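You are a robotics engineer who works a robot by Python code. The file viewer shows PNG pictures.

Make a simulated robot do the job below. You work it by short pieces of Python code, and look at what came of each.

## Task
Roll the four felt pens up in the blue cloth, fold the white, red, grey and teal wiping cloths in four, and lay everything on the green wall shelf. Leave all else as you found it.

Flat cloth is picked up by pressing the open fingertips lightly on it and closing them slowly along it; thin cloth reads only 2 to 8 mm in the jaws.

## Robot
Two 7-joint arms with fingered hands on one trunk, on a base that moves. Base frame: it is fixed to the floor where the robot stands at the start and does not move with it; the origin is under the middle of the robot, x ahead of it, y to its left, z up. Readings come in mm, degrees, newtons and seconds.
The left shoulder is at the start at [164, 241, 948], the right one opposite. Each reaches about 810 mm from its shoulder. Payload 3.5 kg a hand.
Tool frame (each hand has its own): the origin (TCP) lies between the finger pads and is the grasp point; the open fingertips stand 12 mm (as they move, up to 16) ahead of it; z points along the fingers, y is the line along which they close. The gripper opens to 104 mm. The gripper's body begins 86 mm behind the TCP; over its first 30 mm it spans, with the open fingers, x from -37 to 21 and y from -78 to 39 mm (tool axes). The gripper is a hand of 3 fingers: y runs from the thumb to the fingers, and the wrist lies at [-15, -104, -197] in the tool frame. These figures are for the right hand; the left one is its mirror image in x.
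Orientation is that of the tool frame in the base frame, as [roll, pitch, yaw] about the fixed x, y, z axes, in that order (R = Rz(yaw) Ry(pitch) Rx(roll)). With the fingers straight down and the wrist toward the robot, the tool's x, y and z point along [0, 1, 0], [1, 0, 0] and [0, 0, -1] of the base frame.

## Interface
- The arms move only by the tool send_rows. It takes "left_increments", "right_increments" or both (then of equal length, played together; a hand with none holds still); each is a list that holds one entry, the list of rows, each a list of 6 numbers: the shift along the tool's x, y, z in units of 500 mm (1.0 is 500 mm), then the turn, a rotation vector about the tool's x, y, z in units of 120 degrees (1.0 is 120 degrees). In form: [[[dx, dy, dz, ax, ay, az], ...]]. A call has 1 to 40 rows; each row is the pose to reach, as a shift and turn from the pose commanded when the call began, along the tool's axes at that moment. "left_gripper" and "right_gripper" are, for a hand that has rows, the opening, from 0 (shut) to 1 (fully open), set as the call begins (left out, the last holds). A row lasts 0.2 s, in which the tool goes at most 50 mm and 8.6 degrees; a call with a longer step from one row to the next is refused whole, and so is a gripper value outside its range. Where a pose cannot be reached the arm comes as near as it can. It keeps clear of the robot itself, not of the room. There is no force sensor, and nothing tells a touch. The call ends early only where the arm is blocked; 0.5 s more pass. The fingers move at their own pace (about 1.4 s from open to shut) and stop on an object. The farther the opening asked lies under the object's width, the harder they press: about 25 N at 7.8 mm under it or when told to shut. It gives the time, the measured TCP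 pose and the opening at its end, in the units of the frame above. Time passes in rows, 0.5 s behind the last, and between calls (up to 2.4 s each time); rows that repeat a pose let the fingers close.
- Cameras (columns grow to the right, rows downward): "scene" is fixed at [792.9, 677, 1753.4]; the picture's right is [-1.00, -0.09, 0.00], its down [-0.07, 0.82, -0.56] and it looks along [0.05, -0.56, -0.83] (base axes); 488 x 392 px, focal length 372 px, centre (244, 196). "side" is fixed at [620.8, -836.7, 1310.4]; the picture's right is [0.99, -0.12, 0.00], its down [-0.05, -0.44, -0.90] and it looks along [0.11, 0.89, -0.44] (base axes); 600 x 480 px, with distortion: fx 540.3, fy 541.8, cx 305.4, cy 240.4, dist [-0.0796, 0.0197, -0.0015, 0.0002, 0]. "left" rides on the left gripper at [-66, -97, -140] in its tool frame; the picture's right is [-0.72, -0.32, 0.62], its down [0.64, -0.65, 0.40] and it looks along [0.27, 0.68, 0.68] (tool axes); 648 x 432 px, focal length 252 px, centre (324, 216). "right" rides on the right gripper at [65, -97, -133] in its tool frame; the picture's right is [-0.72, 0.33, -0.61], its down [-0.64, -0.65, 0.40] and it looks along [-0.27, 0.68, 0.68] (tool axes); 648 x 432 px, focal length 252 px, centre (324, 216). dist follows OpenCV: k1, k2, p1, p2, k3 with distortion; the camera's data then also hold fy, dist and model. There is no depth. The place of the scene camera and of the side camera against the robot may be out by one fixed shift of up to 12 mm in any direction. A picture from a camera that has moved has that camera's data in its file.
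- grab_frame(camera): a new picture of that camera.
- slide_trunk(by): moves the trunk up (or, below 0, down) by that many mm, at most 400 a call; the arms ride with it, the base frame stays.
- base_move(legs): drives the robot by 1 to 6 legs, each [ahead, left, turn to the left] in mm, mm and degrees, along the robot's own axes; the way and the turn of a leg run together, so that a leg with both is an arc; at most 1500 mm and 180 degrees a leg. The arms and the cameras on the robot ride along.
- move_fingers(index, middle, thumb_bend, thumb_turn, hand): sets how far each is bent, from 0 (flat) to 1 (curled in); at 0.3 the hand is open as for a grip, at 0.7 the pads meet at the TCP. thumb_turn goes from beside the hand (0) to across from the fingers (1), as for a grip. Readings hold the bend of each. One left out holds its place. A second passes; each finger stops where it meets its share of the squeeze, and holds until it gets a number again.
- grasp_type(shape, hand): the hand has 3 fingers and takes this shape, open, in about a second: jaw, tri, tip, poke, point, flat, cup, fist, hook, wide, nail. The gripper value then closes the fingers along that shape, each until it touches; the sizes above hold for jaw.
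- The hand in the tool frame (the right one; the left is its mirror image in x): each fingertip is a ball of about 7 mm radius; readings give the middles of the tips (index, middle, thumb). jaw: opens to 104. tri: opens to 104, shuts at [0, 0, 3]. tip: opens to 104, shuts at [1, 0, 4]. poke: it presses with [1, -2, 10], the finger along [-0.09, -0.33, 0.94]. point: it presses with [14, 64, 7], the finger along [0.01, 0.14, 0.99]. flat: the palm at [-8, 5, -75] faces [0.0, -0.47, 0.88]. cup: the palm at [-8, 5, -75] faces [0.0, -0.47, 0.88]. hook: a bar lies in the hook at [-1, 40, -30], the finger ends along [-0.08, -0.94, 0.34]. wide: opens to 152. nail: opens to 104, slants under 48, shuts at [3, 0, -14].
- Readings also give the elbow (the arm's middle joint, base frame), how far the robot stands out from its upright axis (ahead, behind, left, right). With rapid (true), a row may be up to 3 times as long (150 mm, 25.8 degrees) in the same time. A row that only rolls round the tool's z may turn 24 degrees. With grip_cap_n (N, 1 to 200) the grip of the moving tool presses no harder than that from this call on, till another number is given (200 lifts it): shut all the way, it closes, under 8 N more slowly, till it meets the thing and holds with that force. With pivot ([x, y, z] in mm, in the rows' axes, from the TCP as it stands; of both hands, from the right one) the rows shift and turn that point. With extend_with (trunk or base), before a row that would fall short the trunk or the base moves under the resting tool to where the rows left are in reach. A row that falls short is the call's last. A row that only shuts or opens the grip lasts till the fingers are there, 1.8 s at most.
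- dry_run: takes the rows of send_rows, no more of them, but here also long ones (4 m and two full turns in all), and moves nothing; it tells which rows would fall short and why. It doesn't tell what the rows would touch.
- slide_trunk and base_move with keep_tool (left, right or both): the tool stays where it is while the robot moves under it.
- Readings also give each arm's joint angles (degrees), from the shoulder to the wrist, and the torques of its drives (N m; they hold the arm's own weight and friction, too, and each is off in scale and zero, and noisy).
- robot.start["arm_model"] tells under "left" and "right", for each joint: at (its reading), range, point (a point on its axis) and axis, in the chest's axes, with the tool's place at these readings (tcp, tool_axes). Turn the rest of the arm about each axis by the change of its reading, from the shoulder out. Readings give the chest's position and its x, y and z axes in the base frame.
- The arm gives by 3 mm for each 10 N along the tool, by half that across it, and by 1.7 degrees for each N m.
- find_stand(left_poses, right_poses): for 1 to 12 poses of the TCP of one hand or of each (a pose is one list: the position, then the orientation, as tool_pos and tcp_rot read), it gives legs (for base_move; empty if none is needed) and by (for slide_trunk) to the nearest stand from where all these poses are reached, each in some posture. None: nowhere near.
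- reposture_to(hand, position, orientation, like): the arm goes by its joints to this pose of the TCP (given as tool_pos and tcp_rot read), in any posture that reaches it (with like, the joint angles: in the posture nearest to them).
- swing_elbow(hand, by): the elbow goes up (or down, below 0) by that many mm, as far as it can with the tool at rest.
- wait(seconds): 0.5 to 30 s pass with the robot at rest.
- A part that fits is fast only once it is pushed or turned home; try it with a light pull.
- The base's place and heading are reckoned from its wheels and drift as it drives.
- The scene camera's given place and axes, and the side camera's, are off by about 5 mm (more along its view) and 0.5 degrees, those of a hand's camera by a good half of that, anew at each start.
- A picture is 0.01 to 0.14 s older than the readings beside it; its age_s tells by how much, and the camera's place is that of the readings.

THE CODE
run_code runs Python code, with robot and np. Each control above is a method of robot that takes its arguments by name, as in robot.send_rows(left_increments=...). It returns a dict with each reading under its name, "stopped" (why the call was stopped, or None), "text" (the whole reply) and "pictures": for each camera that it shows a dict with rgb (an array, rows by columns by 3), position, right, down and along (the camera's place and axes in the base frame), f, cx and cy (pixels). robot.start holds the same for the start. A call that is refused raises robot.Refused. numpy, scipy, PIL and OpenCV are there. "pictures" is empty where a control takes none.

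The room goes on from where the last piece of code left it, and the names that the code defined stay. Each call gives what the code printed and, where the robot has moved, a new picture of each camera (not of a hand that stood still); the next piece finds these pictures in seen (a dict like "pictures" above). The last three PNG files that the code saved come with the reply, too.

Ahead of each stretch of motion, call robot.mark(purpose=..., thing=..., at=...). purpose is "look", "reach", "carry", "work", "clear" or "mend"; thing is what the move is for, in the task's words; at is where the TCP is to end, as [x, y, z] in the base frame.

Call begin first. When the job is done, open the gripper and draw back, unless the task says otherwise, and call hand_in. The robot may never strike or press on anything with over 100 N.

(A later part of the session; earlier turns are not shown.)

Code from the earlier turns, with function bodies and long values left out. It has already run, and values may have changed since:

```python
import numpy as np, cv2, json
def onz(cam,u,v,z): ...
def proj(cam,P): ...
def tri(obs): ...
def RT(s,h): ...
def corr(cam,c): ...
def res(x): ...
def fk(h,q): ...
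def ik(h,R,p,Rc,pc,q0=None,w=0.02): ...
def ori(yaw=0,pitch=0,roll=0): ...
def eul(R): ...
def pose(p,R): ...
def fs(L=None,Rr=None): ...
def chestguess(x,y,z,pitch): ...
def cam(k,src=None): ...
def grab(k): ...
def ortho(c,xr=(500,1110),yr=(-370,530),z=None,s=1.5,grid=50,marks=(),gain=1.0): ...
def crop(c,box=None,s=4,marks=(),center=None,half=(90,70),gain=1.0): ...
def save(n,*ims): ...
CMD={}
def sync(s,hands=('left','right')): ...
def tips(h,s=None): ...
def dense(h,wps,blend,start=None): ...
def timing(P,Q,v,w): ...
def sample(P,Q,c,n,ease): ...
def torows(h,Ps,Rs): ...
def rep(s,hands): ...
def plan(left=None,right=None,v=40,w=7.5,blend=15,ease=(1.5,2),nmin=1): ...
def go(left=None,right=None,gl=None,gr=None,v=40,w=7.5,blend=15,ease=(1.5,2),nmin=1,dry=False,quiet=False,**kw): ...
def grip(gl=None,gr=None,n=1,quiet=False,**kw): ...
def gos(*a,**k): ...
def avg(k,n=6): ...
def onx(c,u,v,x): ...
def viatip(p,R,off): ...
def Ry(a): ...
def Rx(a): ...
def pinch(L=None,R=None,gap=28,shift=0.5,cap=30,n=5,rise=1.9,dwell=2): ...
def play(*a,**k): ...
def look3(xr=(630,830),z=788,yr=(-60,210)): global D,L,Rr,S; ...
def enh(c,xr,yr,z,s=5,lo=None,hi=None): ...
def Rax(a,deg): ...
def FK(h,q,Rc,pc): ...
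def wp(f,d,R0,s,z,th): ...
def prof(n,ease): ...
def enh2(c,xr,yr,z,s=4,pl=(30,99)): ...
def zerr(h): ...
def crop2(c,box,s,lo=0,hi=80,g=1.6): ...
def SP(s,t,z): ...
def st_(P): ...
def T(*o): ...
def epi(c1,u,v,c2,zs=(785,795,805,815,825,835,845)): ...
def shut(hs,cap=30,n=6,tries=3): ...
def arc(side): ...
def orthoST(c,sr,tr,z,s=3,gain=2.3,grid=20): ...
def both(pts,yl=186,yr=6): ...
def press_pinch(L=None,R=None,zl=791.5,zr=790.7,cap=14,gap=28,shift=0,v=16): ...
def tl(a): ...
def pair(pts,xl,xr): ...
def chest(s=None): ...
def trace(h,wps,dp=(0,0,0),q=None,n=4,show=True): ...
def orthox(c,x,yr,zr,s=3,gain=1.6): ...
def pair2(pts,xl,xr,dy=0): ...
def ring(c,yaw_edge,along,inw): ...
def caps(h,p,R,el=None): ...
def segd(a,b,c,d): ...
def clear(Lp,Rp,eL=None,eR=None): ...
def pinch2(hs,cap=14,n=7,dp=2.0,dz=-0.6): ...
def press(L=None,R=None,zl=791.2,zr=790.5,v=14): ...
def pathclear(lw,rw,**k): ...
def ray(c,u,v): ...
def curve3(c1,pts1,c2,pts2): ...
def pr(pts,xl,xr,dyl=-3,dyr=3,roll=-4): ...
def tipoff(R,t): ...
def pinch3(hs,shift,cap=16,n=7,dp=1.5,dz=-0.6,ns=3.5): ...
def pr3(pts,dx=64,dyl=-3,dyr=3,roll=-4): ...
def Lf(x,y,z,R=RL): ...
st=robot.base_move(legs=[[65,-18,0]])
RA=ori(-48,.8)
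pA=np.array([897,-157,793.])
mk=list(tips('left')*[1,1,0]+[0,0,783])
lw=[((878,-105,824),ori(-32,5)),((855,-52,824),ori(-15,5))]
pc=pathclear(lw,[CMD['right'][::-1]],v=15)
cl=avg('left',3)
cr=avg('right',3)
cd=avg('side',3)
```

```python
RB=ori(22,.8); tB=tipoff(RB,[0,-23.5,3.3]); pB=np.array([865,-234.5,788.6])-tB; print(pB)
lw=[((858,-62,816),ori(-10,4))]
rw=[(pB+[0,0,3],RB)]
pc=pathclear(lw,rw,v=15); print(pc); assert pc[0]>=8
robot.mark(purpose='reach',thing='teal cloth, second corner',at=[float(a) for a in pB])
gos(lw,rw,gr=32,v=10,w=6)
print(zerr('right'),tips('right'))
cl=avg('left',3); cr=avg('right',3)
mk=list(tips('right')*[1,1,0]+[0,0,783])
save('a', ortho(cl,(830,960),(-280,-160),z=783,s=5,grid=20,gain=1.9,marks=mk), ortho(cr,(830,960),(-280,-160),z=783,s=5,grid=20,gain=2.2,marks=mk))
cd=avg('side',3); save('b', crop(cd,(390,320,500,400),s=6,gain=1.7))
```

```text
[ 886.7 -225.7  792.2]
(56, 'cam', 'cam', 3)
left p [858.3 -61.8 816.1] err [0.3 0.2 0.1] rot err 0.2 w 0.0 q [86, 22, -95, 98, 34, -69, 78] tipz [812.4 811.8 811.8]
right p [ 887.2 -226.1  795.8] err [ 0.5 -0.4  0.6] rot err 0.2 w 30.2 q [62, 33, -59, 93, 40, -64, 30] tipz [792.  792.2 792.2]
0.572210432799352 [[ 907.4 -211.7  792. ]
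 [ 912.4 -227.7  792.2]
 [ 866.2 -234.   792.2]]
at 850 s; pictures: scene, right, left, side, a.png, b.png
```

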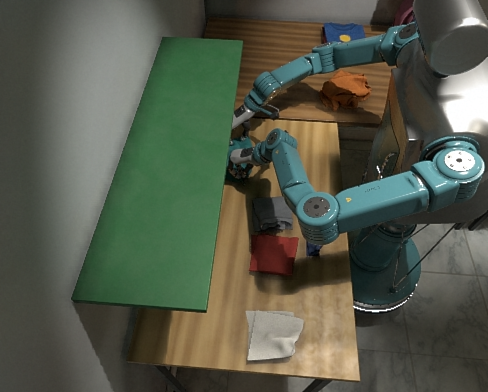

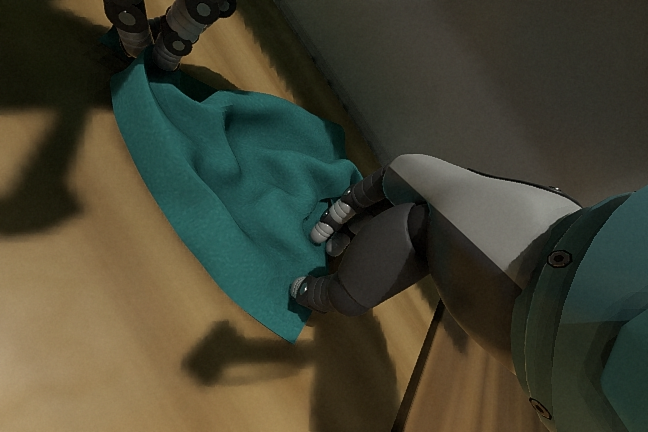

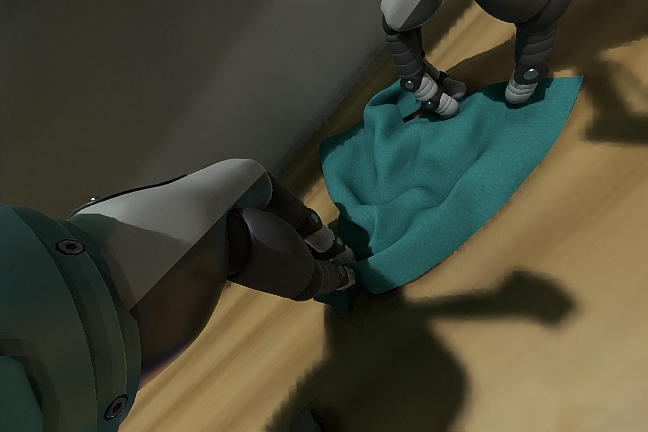

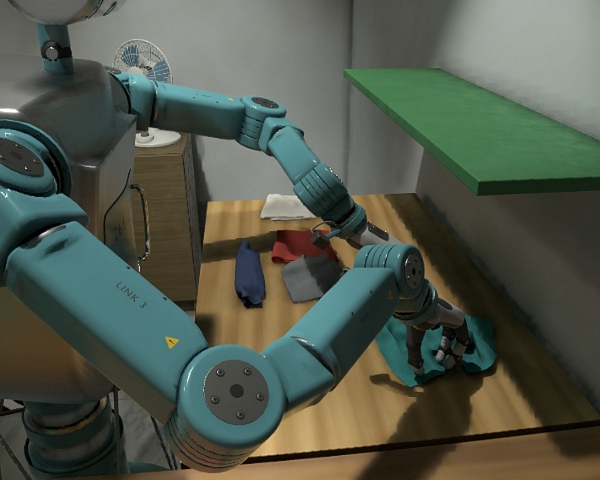

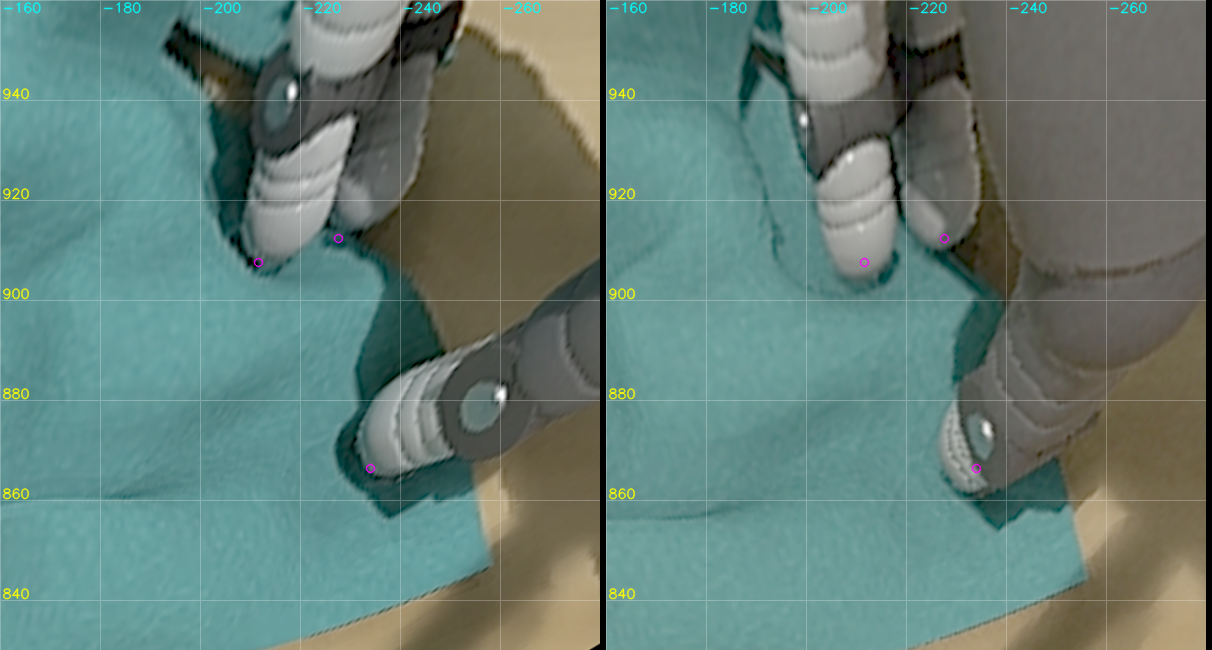

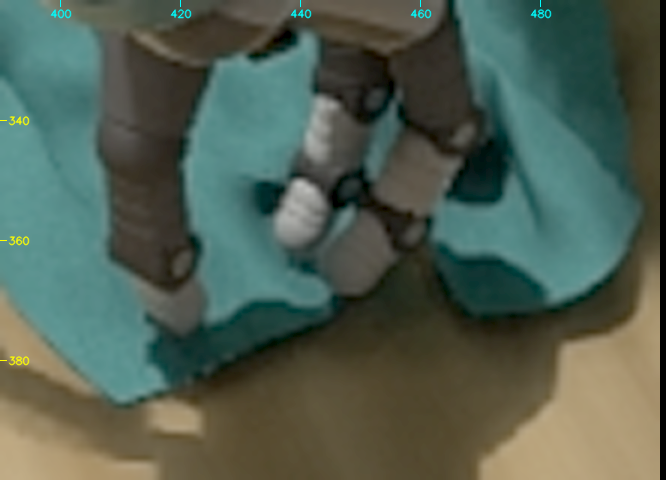

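```python
RB=ori(17,.8)
gos(None,[((884,-226.5,803),ori(21,.8)),((870.5,-230,803),RB),((870.5,-230,796.5),RB)],v=12,blend=3)
cl=avg('left',2); cr=avg('right',2)
mk=list(tips('right')*[1,1,0]+[0,0,783]); print(tips('right'))
save('a', ortho(cl,(810,940),(-280,-160),z=783,s=5,grid=20,gain=1.9,marks=mk), ortho(cr,(810,940),(-280,-160),z=783,s=5,grid=20,gain=2.2,marks=mk))
```

```text
right p [ 871.  -230.5  797. ] err [ 0.5 -0.5  0.5] rot err 0.2 w 31.1 q [60, 34, -59, 98, 35, -68, 38] tipz [793.2 793.3 793.7]
[[ 892.4 -217.8  793.2]
 [ 895.9 -234.2  793.3]
 [ 848.  -237.5  793.7]]
at 851 s; pictures: scene, right, side, a.png
```

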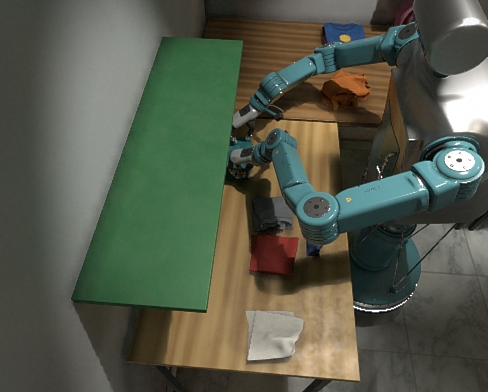

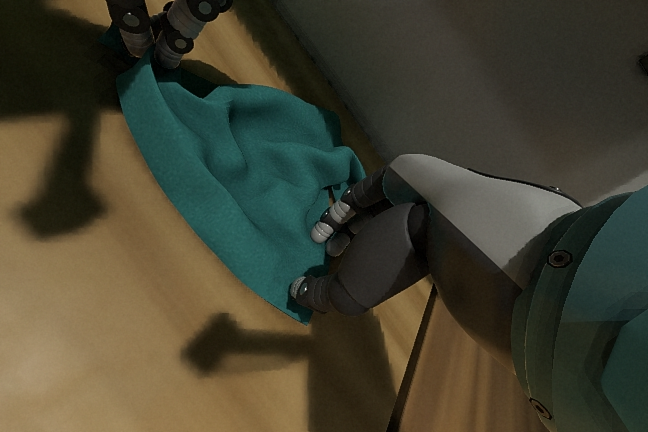

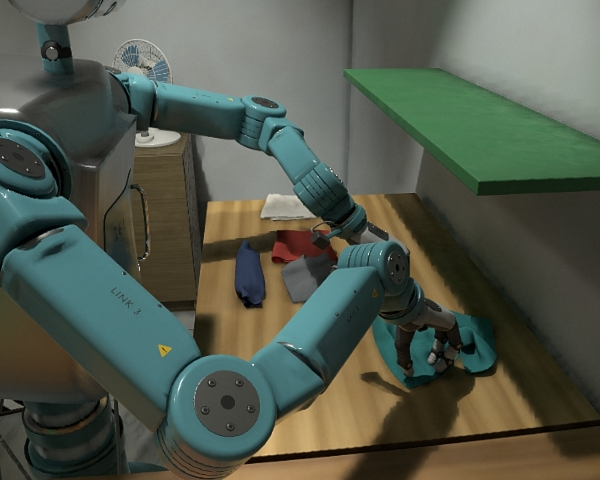

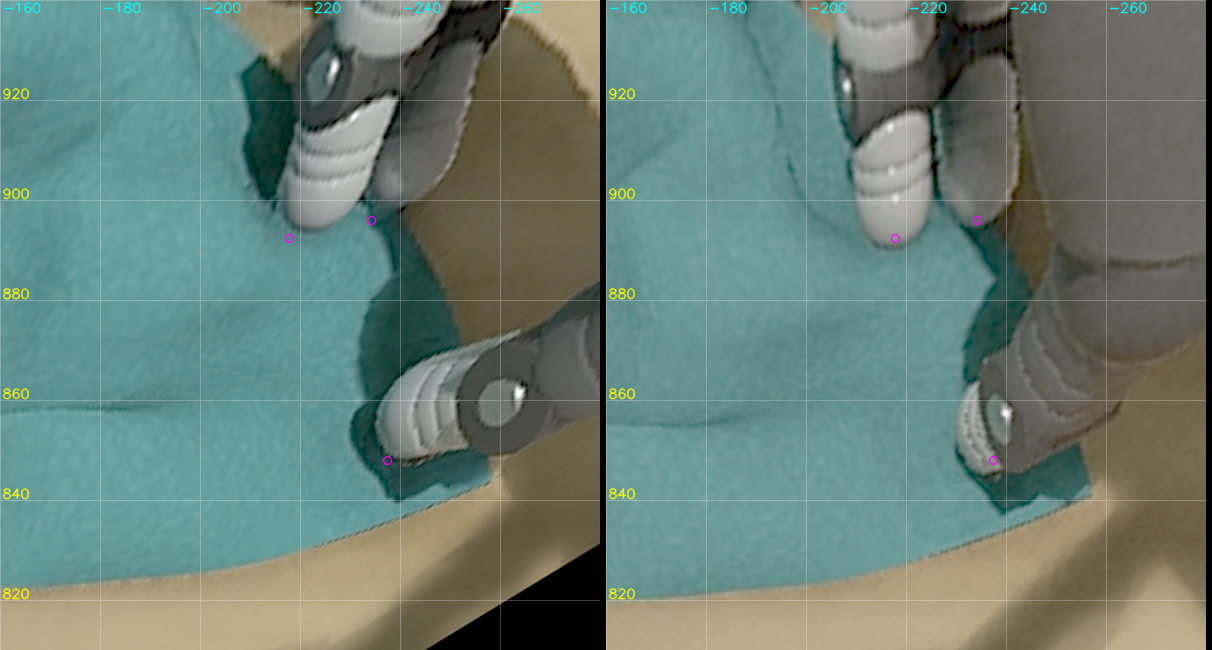

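```python
gos(None,[((867.5,-226,798),RB),((867,-226,791.6),RB)],v=8,blend=0)
print(zerr('right'),tips('right'))
robot.mark(purpose='work',thing='teal cloth, pinch the second corner',at=[862,-232,816])
pinch2(['right'],cap=14,dp=1.5)
gos(None,[((860,-232,817),ori(14,4))],v=14)
cl=avg('left',3); cr=avg('right',3); cd=avg('side',3)
print(st['right_fingertips'])
save('b', crop(cr,(200,160,400,360),s=3.4,gain=2.2), crop(cl,(400,20,640,200),s=3.4,gain=2.0))
```

```text
right p [ 867.2 -226.   792.6] err [0.2 0.  1. ] rot err 0.2 w 31.4 q [59, 34, -59, 99, 34, -68, 38] tipz [788.8 788.9 789.9]
1.0 [[ 888.6 -213.3  788.8]
 [ 892.1 -229.7  788.9]
 [ 845.4 -233.4  789.9]]
[('right', 0.0, np.float64(2.3), [[5.9, 0.4, 3.0], [-10.9, 0.7, 4.3], [-1.0, -10.5, 4.0]])]
right p [ 860.6 -232.3  817.1] err [ 0.6 -0.3  0.1] rot err 0.2 w 0.0 q [59, 36, -58, 105, 31, -70, 44] tipz [814.6 813.1 813.5]
[[7.2, -1.8, 2.4], [-9.2, 1.3, 4.1], [-2.1, -9.5, 3.0]]
at 856 s; pictures: scene, right, side, b.png
```

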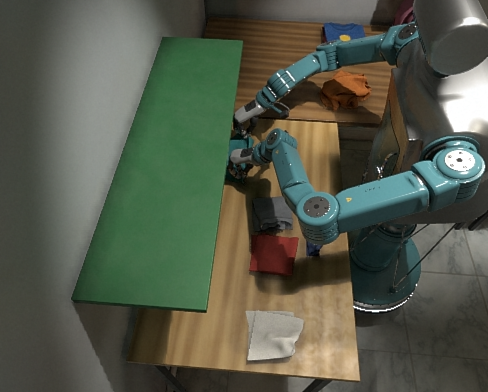

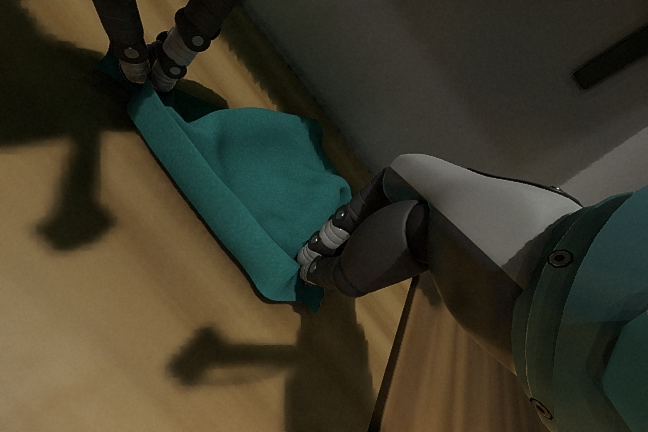

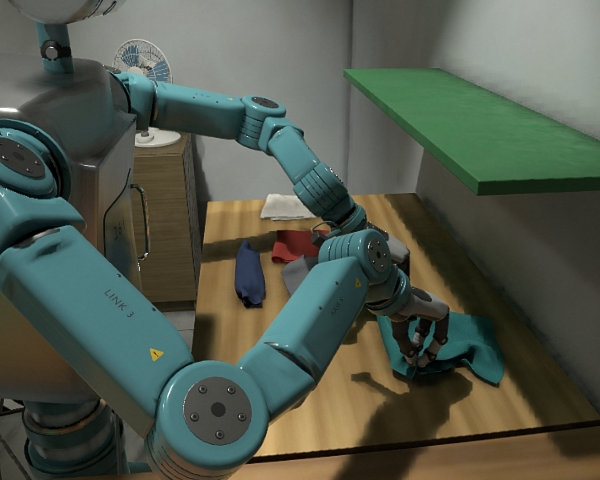

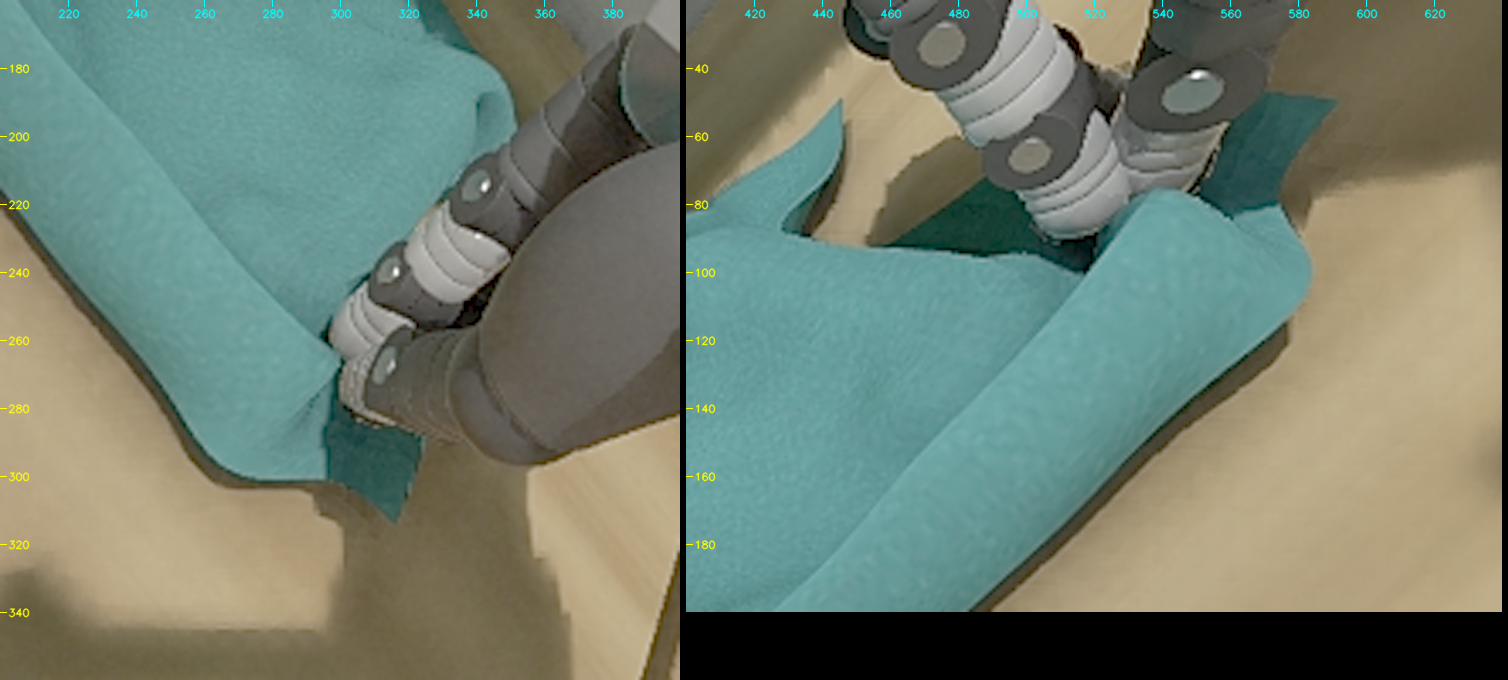

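```python
lw=[((815,-70,835),ori(-4,6)),((760,-80,900),ori(0,4)),((705,-82,1020),ori(0,2))]
rw=[((815,-255,835),ori(6,6)),((760,-272,900),ori(0,4)),((705,-276,1020),ori(0,2))]
print(pathclear(lw,rw,v=25)); trace('left',lw+[((690,-82,985),ori(0,2)),((800,-82,874),ori(0,5)),((780,-82,830),ori(0,-33)),((730,-82,800),ori(0,-10))]); trace('right',rw+[((690,-276,985),ori(0,2)),((800,-276,874),ori(0,5)),((780,-276,830),ori(0,-33)),((730,-276,800),ori(0,-10))])
print(go(lw,rw,v=25,dry=True))
trace('left',[((790,-262,830),ori(-90,0)),((790,-262,793),ori(-90,0))]);trace('right',[((710,-262,830),ori(90,0)),((710,-262,793),ori(90,0))]);
```

```text
(12, 'cam', 'cam', 6)
left [760. -80. 900.] q [ 107.   16. -104.  119.   49.  -88.  108.] err 0.0 margin 25 elbow [ 674.  205. 1154.] wrist [ 642.  -65. 1090.]
left [ 705.  -82. 1020.] q [131.  16. -98. 126.  77. -87. 111.] err 0.0 margin 18 elbow [ 638.  202. 1276.] wrist [ 594.  -67. 1214.]
left [690. -82. 985.] q [ 128.   13. -101.  130.   72.  -87.  118.] err 0.0 margin 14 elbow [ 647.  191. 1262.] wrist [ 579.  -67. 1179.]
left [800. -82. 874.] q [  97.   17. -100.  111.   41.  -87.   99.] err 0.0 margin 28 elbow [ 673.  209. 1107.] wrist [ 679.  -67. 1061.]
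left [780. -82. 830.] q [ 95.  12. -96.  80.  81. -80.  70.] err 0.0 margin 35 elbow [ 676.  181. 1094.] wrist [ 800.  -67. 1052.]
left [730. -82. 800.] q [  89.   17. -101.  111.   47.  -85.  100.] err 0.0 margin 30 elbow [ 667.  208. 1064.] wrist [ 661.  -67. 1012.]
right [ 760. -272.  900.] q [ 92.  54. -89. 136.  40. -84.  84.] err 0.0 margin 8 elbow [ 574. -559. 1098.] wrist [ 642. -287. 1089.]
right [ 705. -276. 1020.] q [122.  56. -90. 144.  72. -89.  87.] err 0.1 margin 0 elbow [ 553. -568. 1200.] wrist [ 594. -291. 1213.]
right [ 690. -276.  985.] q [121.  55. -96. 144.  69. -87.  89.] err 15.4 margin 0 elbow [ 560. -564. 1194.] wrist [ 600. -287. 1187.]
right [ 800. -276.  874.] q [ 82.  52. -83. 126.  35. -80.  78.] err 0.0 margin 18 elbow [ 575. -551. 1067.] wrist [ 679. -291. 1061.]
right [ 780. -276.  830.] q [ 93.  40. -93.  95.  80. -80.  57.] err 0.0 margin 35 elbow [ 623. -504. 1094.] wrist [ 800. -291. 1052.]
right [ 730. -276.  800.] q [ 75.  52. -86. 127.  41. -80.  78.] err 0.0 margin 17 elbow [ 564. -552. 1042.] wrist [ 662. -291. 1012.]
dry 13 ok
True
left [ 790. -262.  793.] q [ 78.  -9. -80.  53.  84. -55. -36.] err 0.0 margin 14 elbow [ 648.   72. 1019.] wrist [ 805. -158.  990.]
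right [ 710. -262.  793.] q [ 58.  55. -63. 111.  91. -62. -47.] err 0.0 margin 33 elbow [ 527. -563. 1007.] wrist [ 725. -367.  990.]
at 859 s; pictures: scene, side
```

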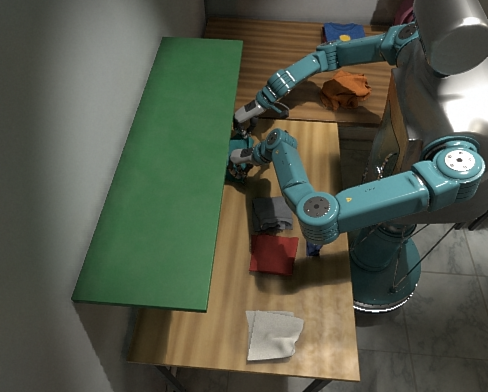

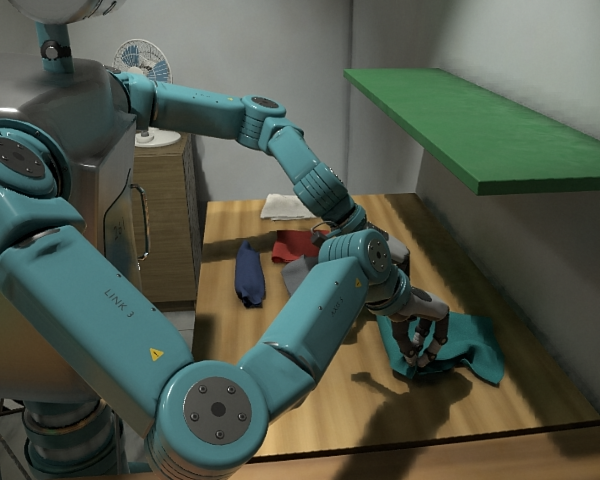

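```python
robot.mark(purpose='work',thing='teal cloth, draw out and lift by two corners',at=[690,-178,1025])
st=robot.base_move(legs=[[-45,0,0]]); sync(st)
print(st['stopped'], st['robot x, y, heading'], st['left_tool_pos'], st['right_tool_pos'])
lw=[((785,-72,850),ori(-6,5)),((745,-80,920),ori(-4,4)),((690,-80,1025),ori(-3,2))]
rw=[((785,-255,850),ori(8,5)),((745,-274,920),ori(4,4)),((690,-276,1025),ori(3,2))]
pc=pathclear(lw,rw,v=25); print(pc); assert pc[0]>=8
gos(lw,rw,v=25)
print(st['left_fingertips'],st['right_fingertips'])
```

```text
None [241.0, -89.6, -0.3] [813.2, -61.6, 816.3] [815.1, -231.8, 817.4]
(28, 'cam', 'cam', 10)
left p [ 688.7  -83.5 1025.3] err [-1.3 -3.5  0.3] rot err 0.5 w 0.0 q [113, 18, -82, 121, 66, -100, 97] tipz [1020.8 1020.8 1021.3]
right p [ 689.5 -273.6 1024.9] err [-0.5  2.4 -0.1] rot err 0.5 w 0.0 q [85, 48, -50, 138, 62, -107, 70] tipz [1021.9 1020.8 1021.5]
[[-6.5, 4.4, 4.7], [9.2, 3.1, 4.6], [-0.5, -7.7, 3.7]] [[6.8, -2.4, 2.9], [-9.2, 1.3, 4.1], [-2.1, -9.5, 3.0]]
at 863 s; pictures: scene, right, left, side
```

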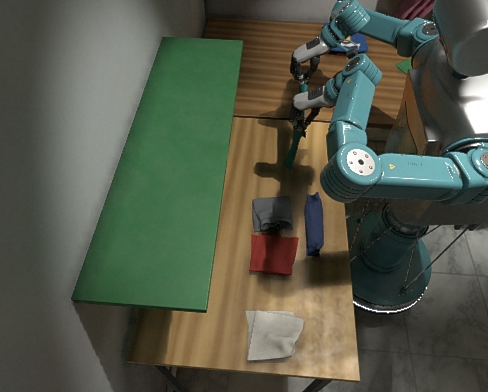

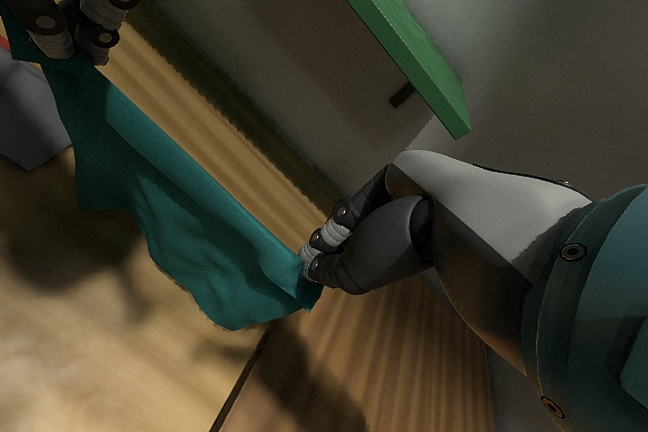

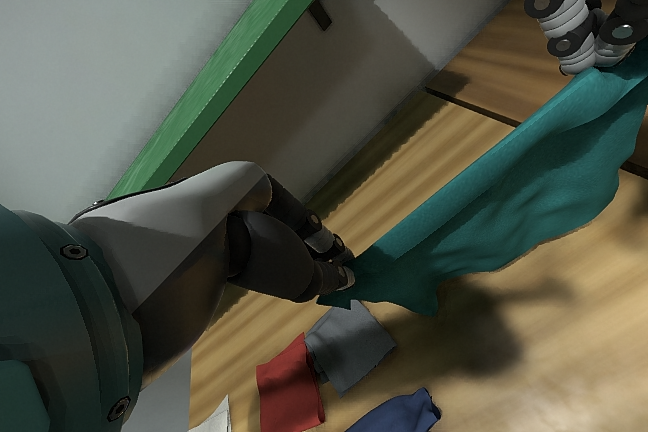

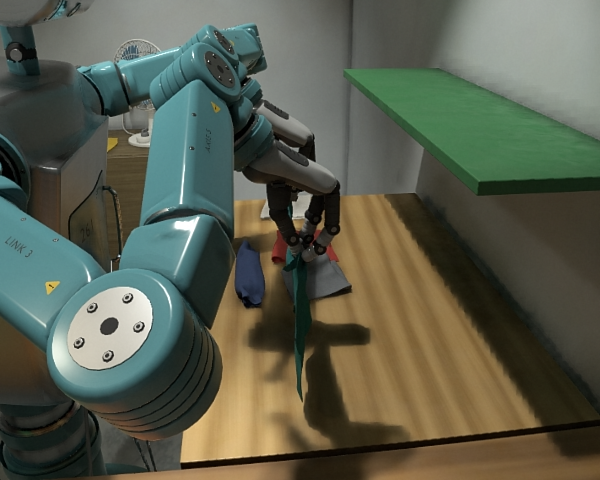

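```python
cl=avg('left',3); cr=avg('right',3); cs=avg('scene',3); cd=avg('side',3)
save('a', crop(cl,(320,20,648,380),s=2.6,gain=1.5), crop(cr,(0,0,340,360),s=2.6,gain=1.5))
save('c', orthox(cl,690,(-340,-10),(760,1060),s=2.0), orthox(cr,690,(-340,-10),(760,1060),s=2.0), crop(cd,(240,170,400,420),s=2.4,gain=1.3))
```

```text
at 866 s; pictures: a.png, c.png
```

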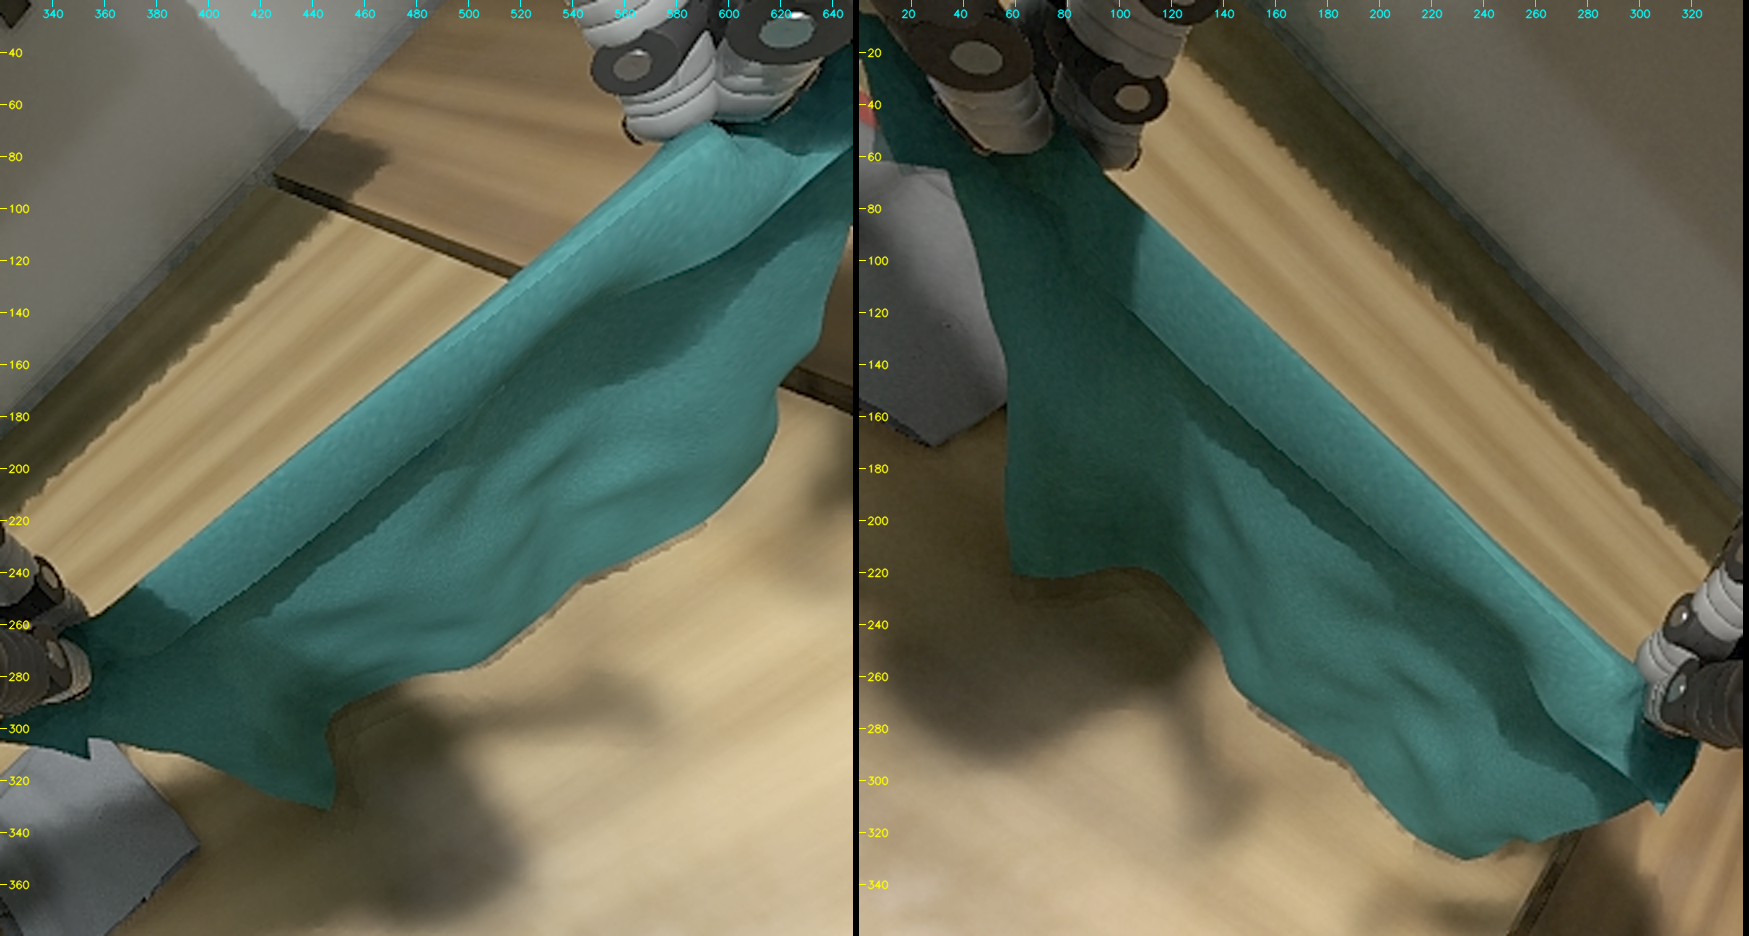

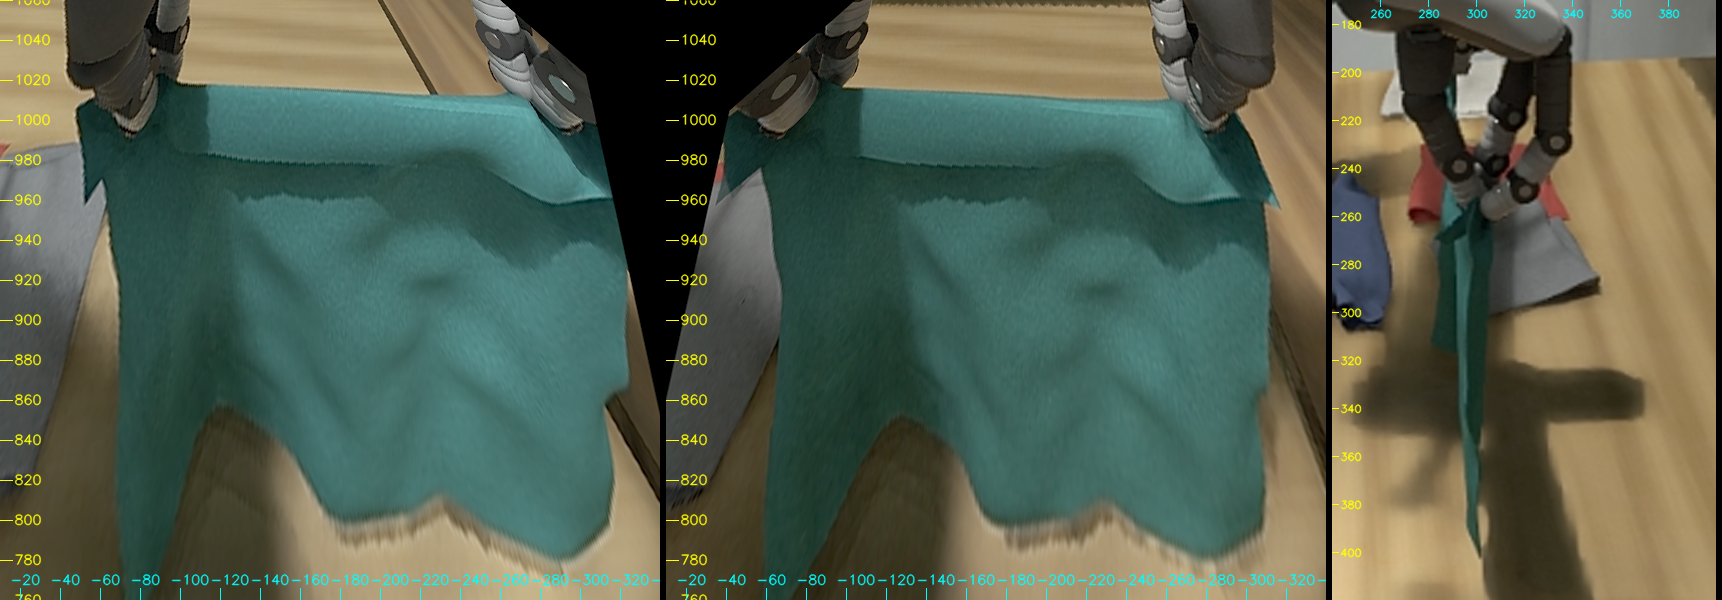

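```python
gos([((690,-84.5,1025),ori(-3,2))],[((690,-272,1025),ori(3,2))],v=8)
cl=avg('left',3); cr=avg('right',3); cs=avg('scene',6); cd=avg('side',6)
save('a', crop(cd,(270,290,330,415),s=7,gain=1.8), crop(cr,(170,260,300,350),s=5,gain=2.0), crop(cs,(270,90,320,180),s=8,gain=1.8))
T((cl,447,331),(cr,59,220))
print(st['left_tool_pos'],st['right_tool_pos'])
```

```text
left p [ 689.   -86.  1025.6] err [-1.  -1.5  0.6] rot err 0.3 w 0.0 q [112, 17, -83, 121, 66, -100, 97] tipz [1021.  1021.1 1021.6]
right p [ 689.8 -271.9 1025.3] err [-0.2  0.1  0.3] rot err 0.2 w 0.0 q [86, 48, -52, 137, 63, -107, 70] tipz [1022.3 1021.2 1021.9]
[668.6 -90.5 830. ] s,t,z [ 586.9 -332.   830. ] [0.6, 0.6]
[689.0, -86.0, 1025.6] [689.8, -271.9, 1025.3]
at 869 s; pictures: scene, side, a.png
```

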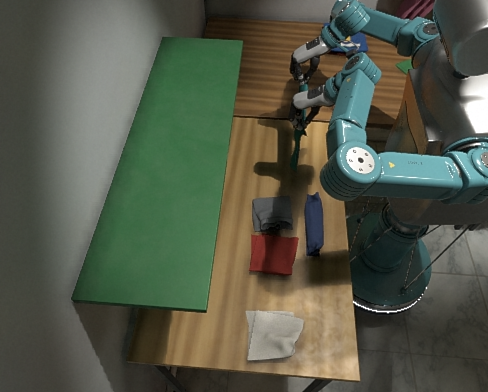

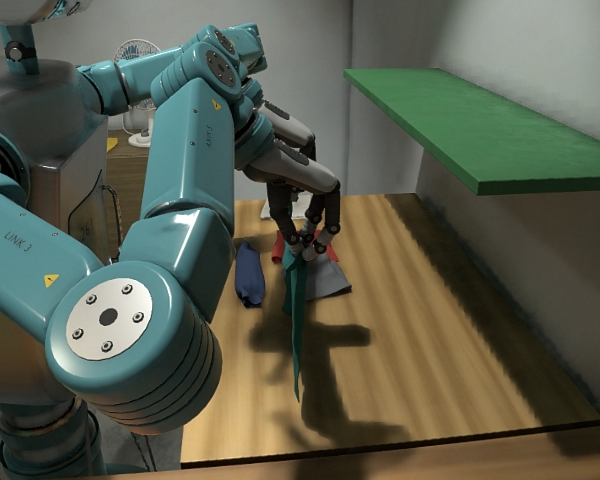

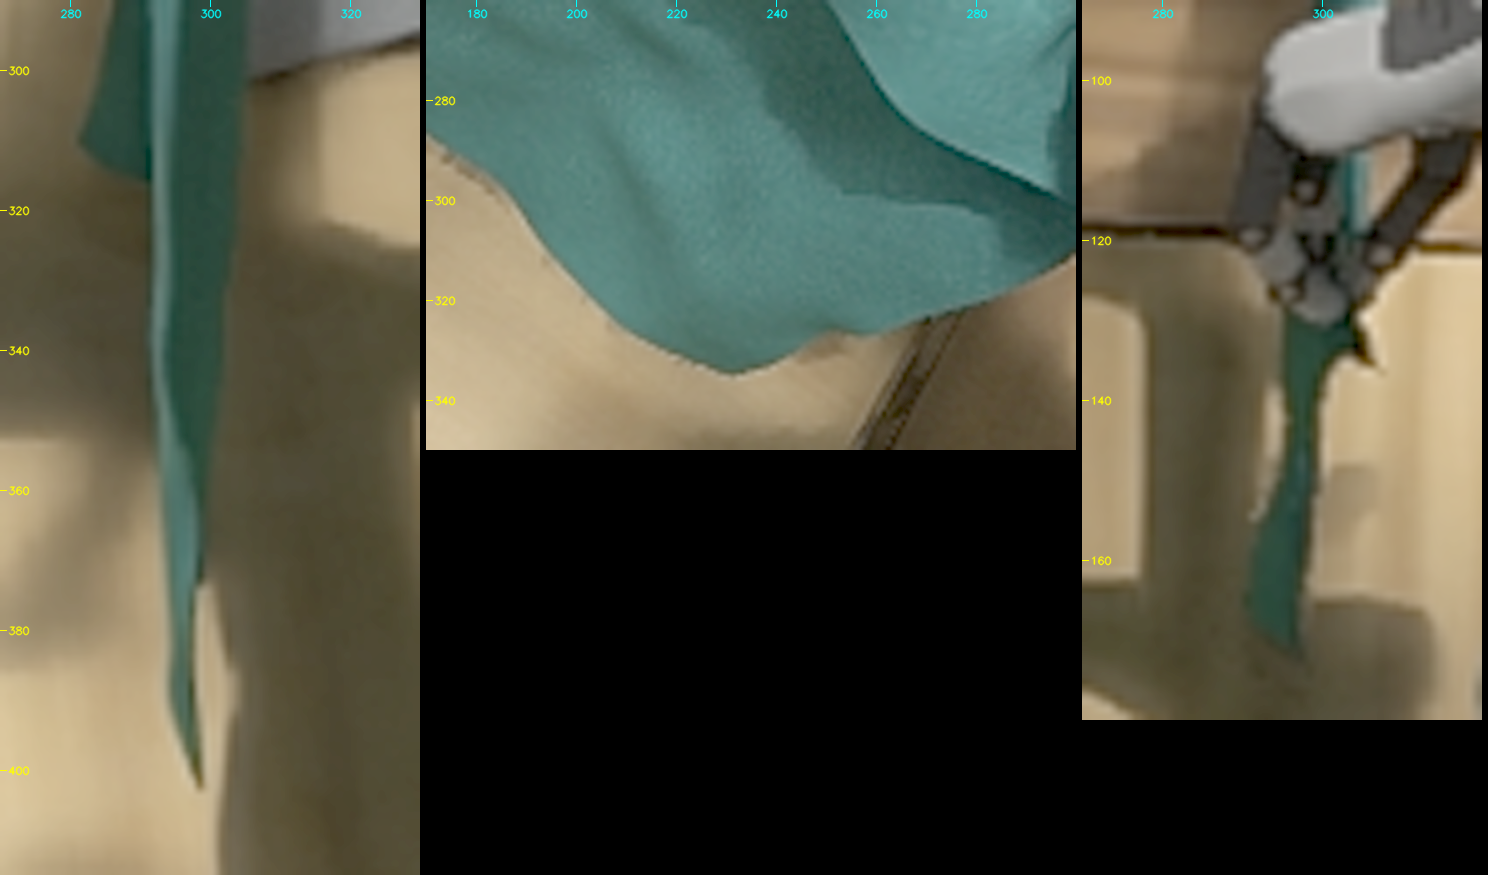

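```python
robot.mark(purpose='work',thing='teal cloth, first fold: lay the lower half',at=[792,-178,876])
pts=[(668,1012,-8),(671,992,-8),(730,934,-3),(792,876,0)]
lw=[((x,-84,z),ori(-3,a)) for x,z,a in pts]; rw=[((x,-270,z),ori(3,a)) for x,z,a in pts]
pc=pathclear(lw,rw,v=22); print(pc); assert pc[0]>=8
gos(lw,rw,v=20,blend=10)
cl=avg('left',3); cr=avg('right',3); cs=avg('scene',6); cd=avg('side',4)
save('a', ortho(cs,(630,850),(-340,-20),z=783,s=2.4,grid=20,gain=1.4), ortho(cd,(630,850),(-340,-20),z=783,s=2.4,grid=20,gain=1.4))
save('b', ortho(cl,(630,850),(-340,-20),z=783,s=2.4,grid=20,gain=1.6), ortho(cr,(630,850),(-340,-20),z=783,s=2.4,grid=20,gain=1.6))
```

```text
(15, 'cam', 'cam', 2)
left p [790.9 -84.9 876.4] err [-1.1 -0.9  0.4] rot err 0.5 w 0.0 q [97, 16, -96, 99, 48, -80, 86] tipz [871.5 871.8 872.7]
right p [ 791.7 -269.6  876.7] err [-0.3  0.4  0.7] rot err 0.4 w 0.0 q [76, 46, -70, 114, 42, -80, 62] tipz [873.8 872.5 873.8]
at 872 s; pictures: scene, right, left, side, a.png, b.png
```

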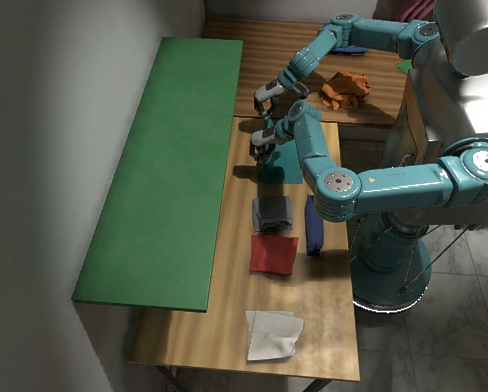

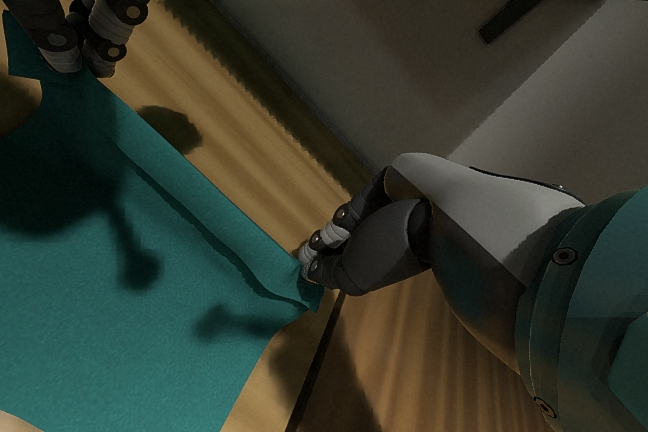

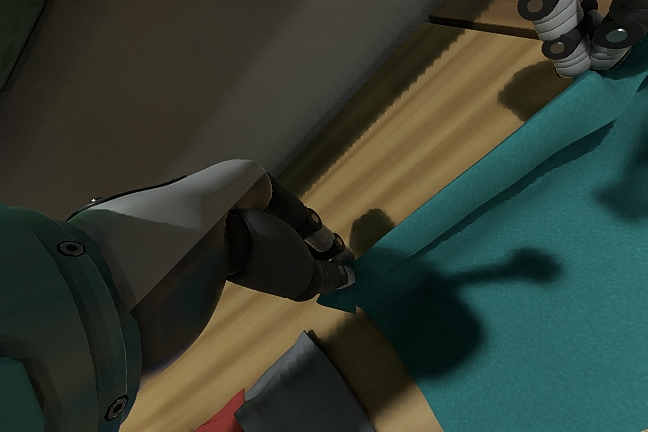

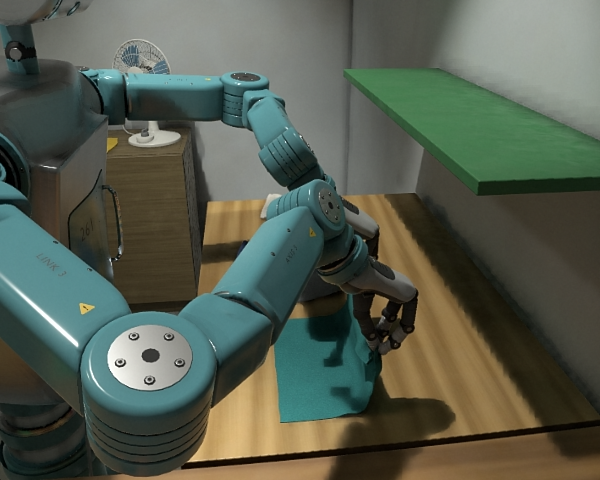

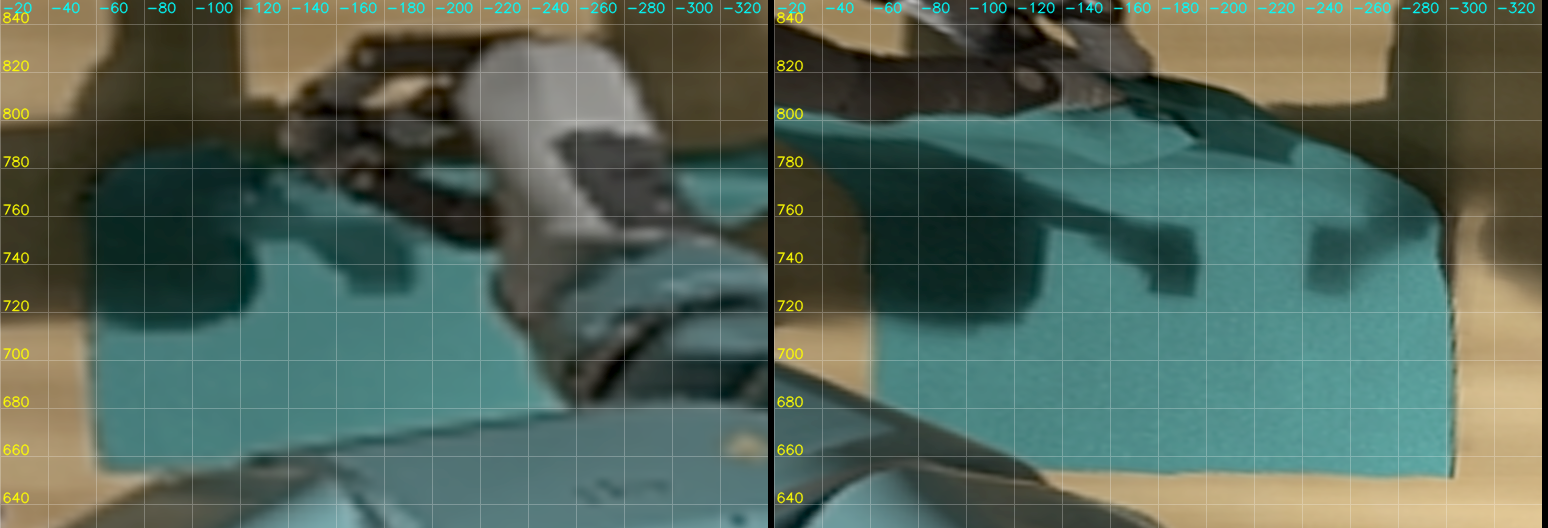

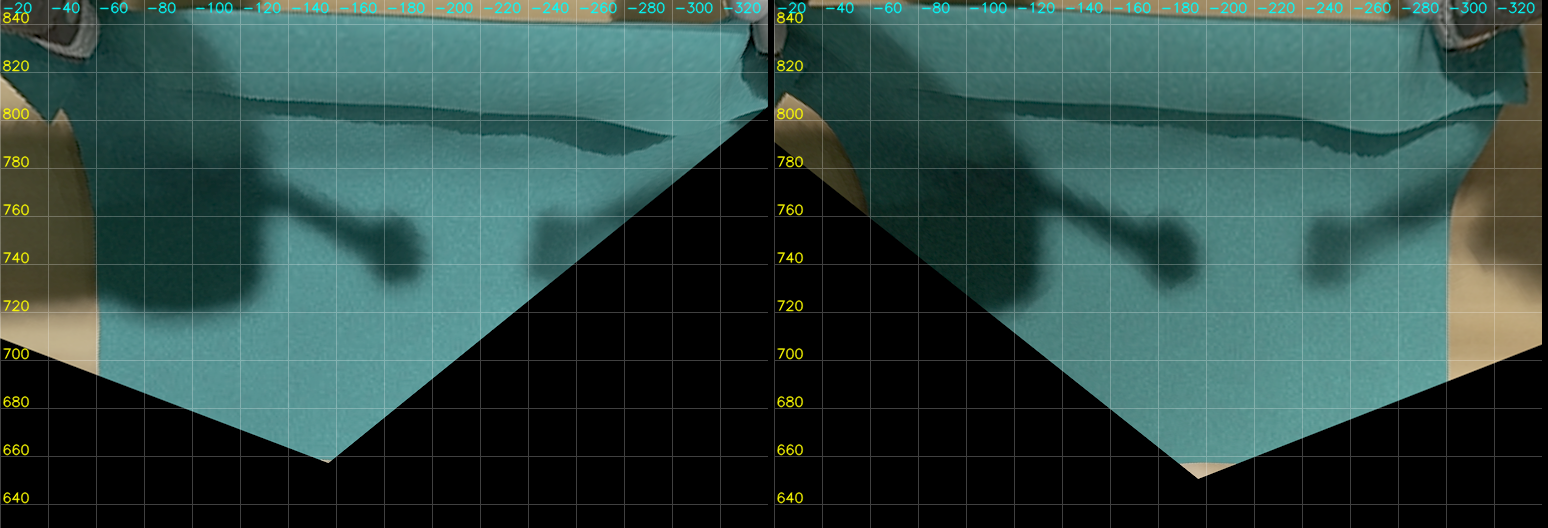

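```python
robot.mark(purpose='work',thing='teal cloth, first fold',at=[746,-180,830])
pts=[(772,868,-12),(760,850,-25),(747,830,-36)]
lw=[((x,-88,z),ori(-2,a)) for x,z,a in pts]; rw=[((x,-273,z),ori(2,a)) for x,z,a in pts]
pc=pathclear(lw,rw,v=18); print(pc); assert pc[0]>=8
gos(lw,rw,v=16,blend=8)
cl=avg('left',3); cr=avg('right',3); cs=avg('scene',4); cd=avg('side',4)
save('a', ortho(cl,(630,820),(-340,-20),z=785,s=2.4,grid=20,gain=1.7), ortho(cr,(630,820),(-340,-20),z=785,s=2.4,grid=20,gain=1.7))
save('b', crop(cd,(260,290,400,430),s=6,gain=1.6))
```

```text
(5, 'cam', 'cam', 6)
Traceback (most recent call last):
  File "code338", line 4, in <module>
    pc=pathclear(lw,rw,v=18); print(pc); assert pc[0]>=8
                                                ^^^^^^^^
AssertionError
at 872 s; pictures: none, as the robot has not moved
```

```python
import inspect
c={k:avg(k,4) for k in ['scene','side','left','right']}
save('a',crop(c['side'],center=(730,-180,830),half=(130,100),s=4,gain=1.2))
save('b',crop(c['scene'],center=(730,-180,830),half=(90,70),s=5,gain=1.2))
save('c',c['left']['rgb'],c['right']['rgb'])
print(st['text'])
```

```text
time: 872.0
left_tool_pos: [790.9, -84.9, 876.4]
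left_tcp_rot: [-179.6, -0.2, 87.3]
left_gripper_width: 0.0
left_shape: jaw
left_bend: [0.67, 0.71, 0.7, 1.0]
left_fingertips: [[-7.0, 3.8, 4.8], [9.2, 3.1, 4.6], [0.5, -7.0, 3.8]]
left_joint angles: [96.9, 16.3, -95.8, 99.1, 48.2, -79.7, 86.2]
left_joint torques: [14.47, 1.25, 6.42, -0.08, -0.73, -0.41, -0.06]
left_elbow: [629.0, 206.0, 1107.0]
right_tool_pos: [791.7, -269.6, 876.7]
right_tcp_rot: [-179.9, -0.3, 92.8]
right_gripper_width: 0.0
right_shape: jaw
right_bend: [0.71, 0.71, 0.7, 1.0]
right_fingertips: [[6.8, -2.4, 2.9], [-9.2, 1.3, 4.1], [-0.5, -8.9, 2.9]]
right_joint angles: [76.1, 45.5, -70.4, 114.0, 42.4, -79.8, 62.2]
right_joint torques: [10.81, 4.34, 6.3, 1.61, -0.83, -0.16, -0.11]
right_elbow: [543.0, -528.0, 1043.0]
left joints allow a turn about the tool's z of: [130.0, -100.0]
right joints allow a turn about the tool's z of: [130.0, -200.0]
trunk travel left (down, up): [-229.0, 525.0]
robot x, y, heading: [240.9, -89.6, -0.3]
stands out: [590.0, 240.0, 350.0, 510.0]
chest position: [311.7, -90.8, 1135.1]
chest axes: [[0.9815, -0.003, -0.1912], [0.0031, 1.0, 0.0], [0.1912, -0.0006, 0.9816]]
at 875 s; pictures: a.png, b.png, c.png
```

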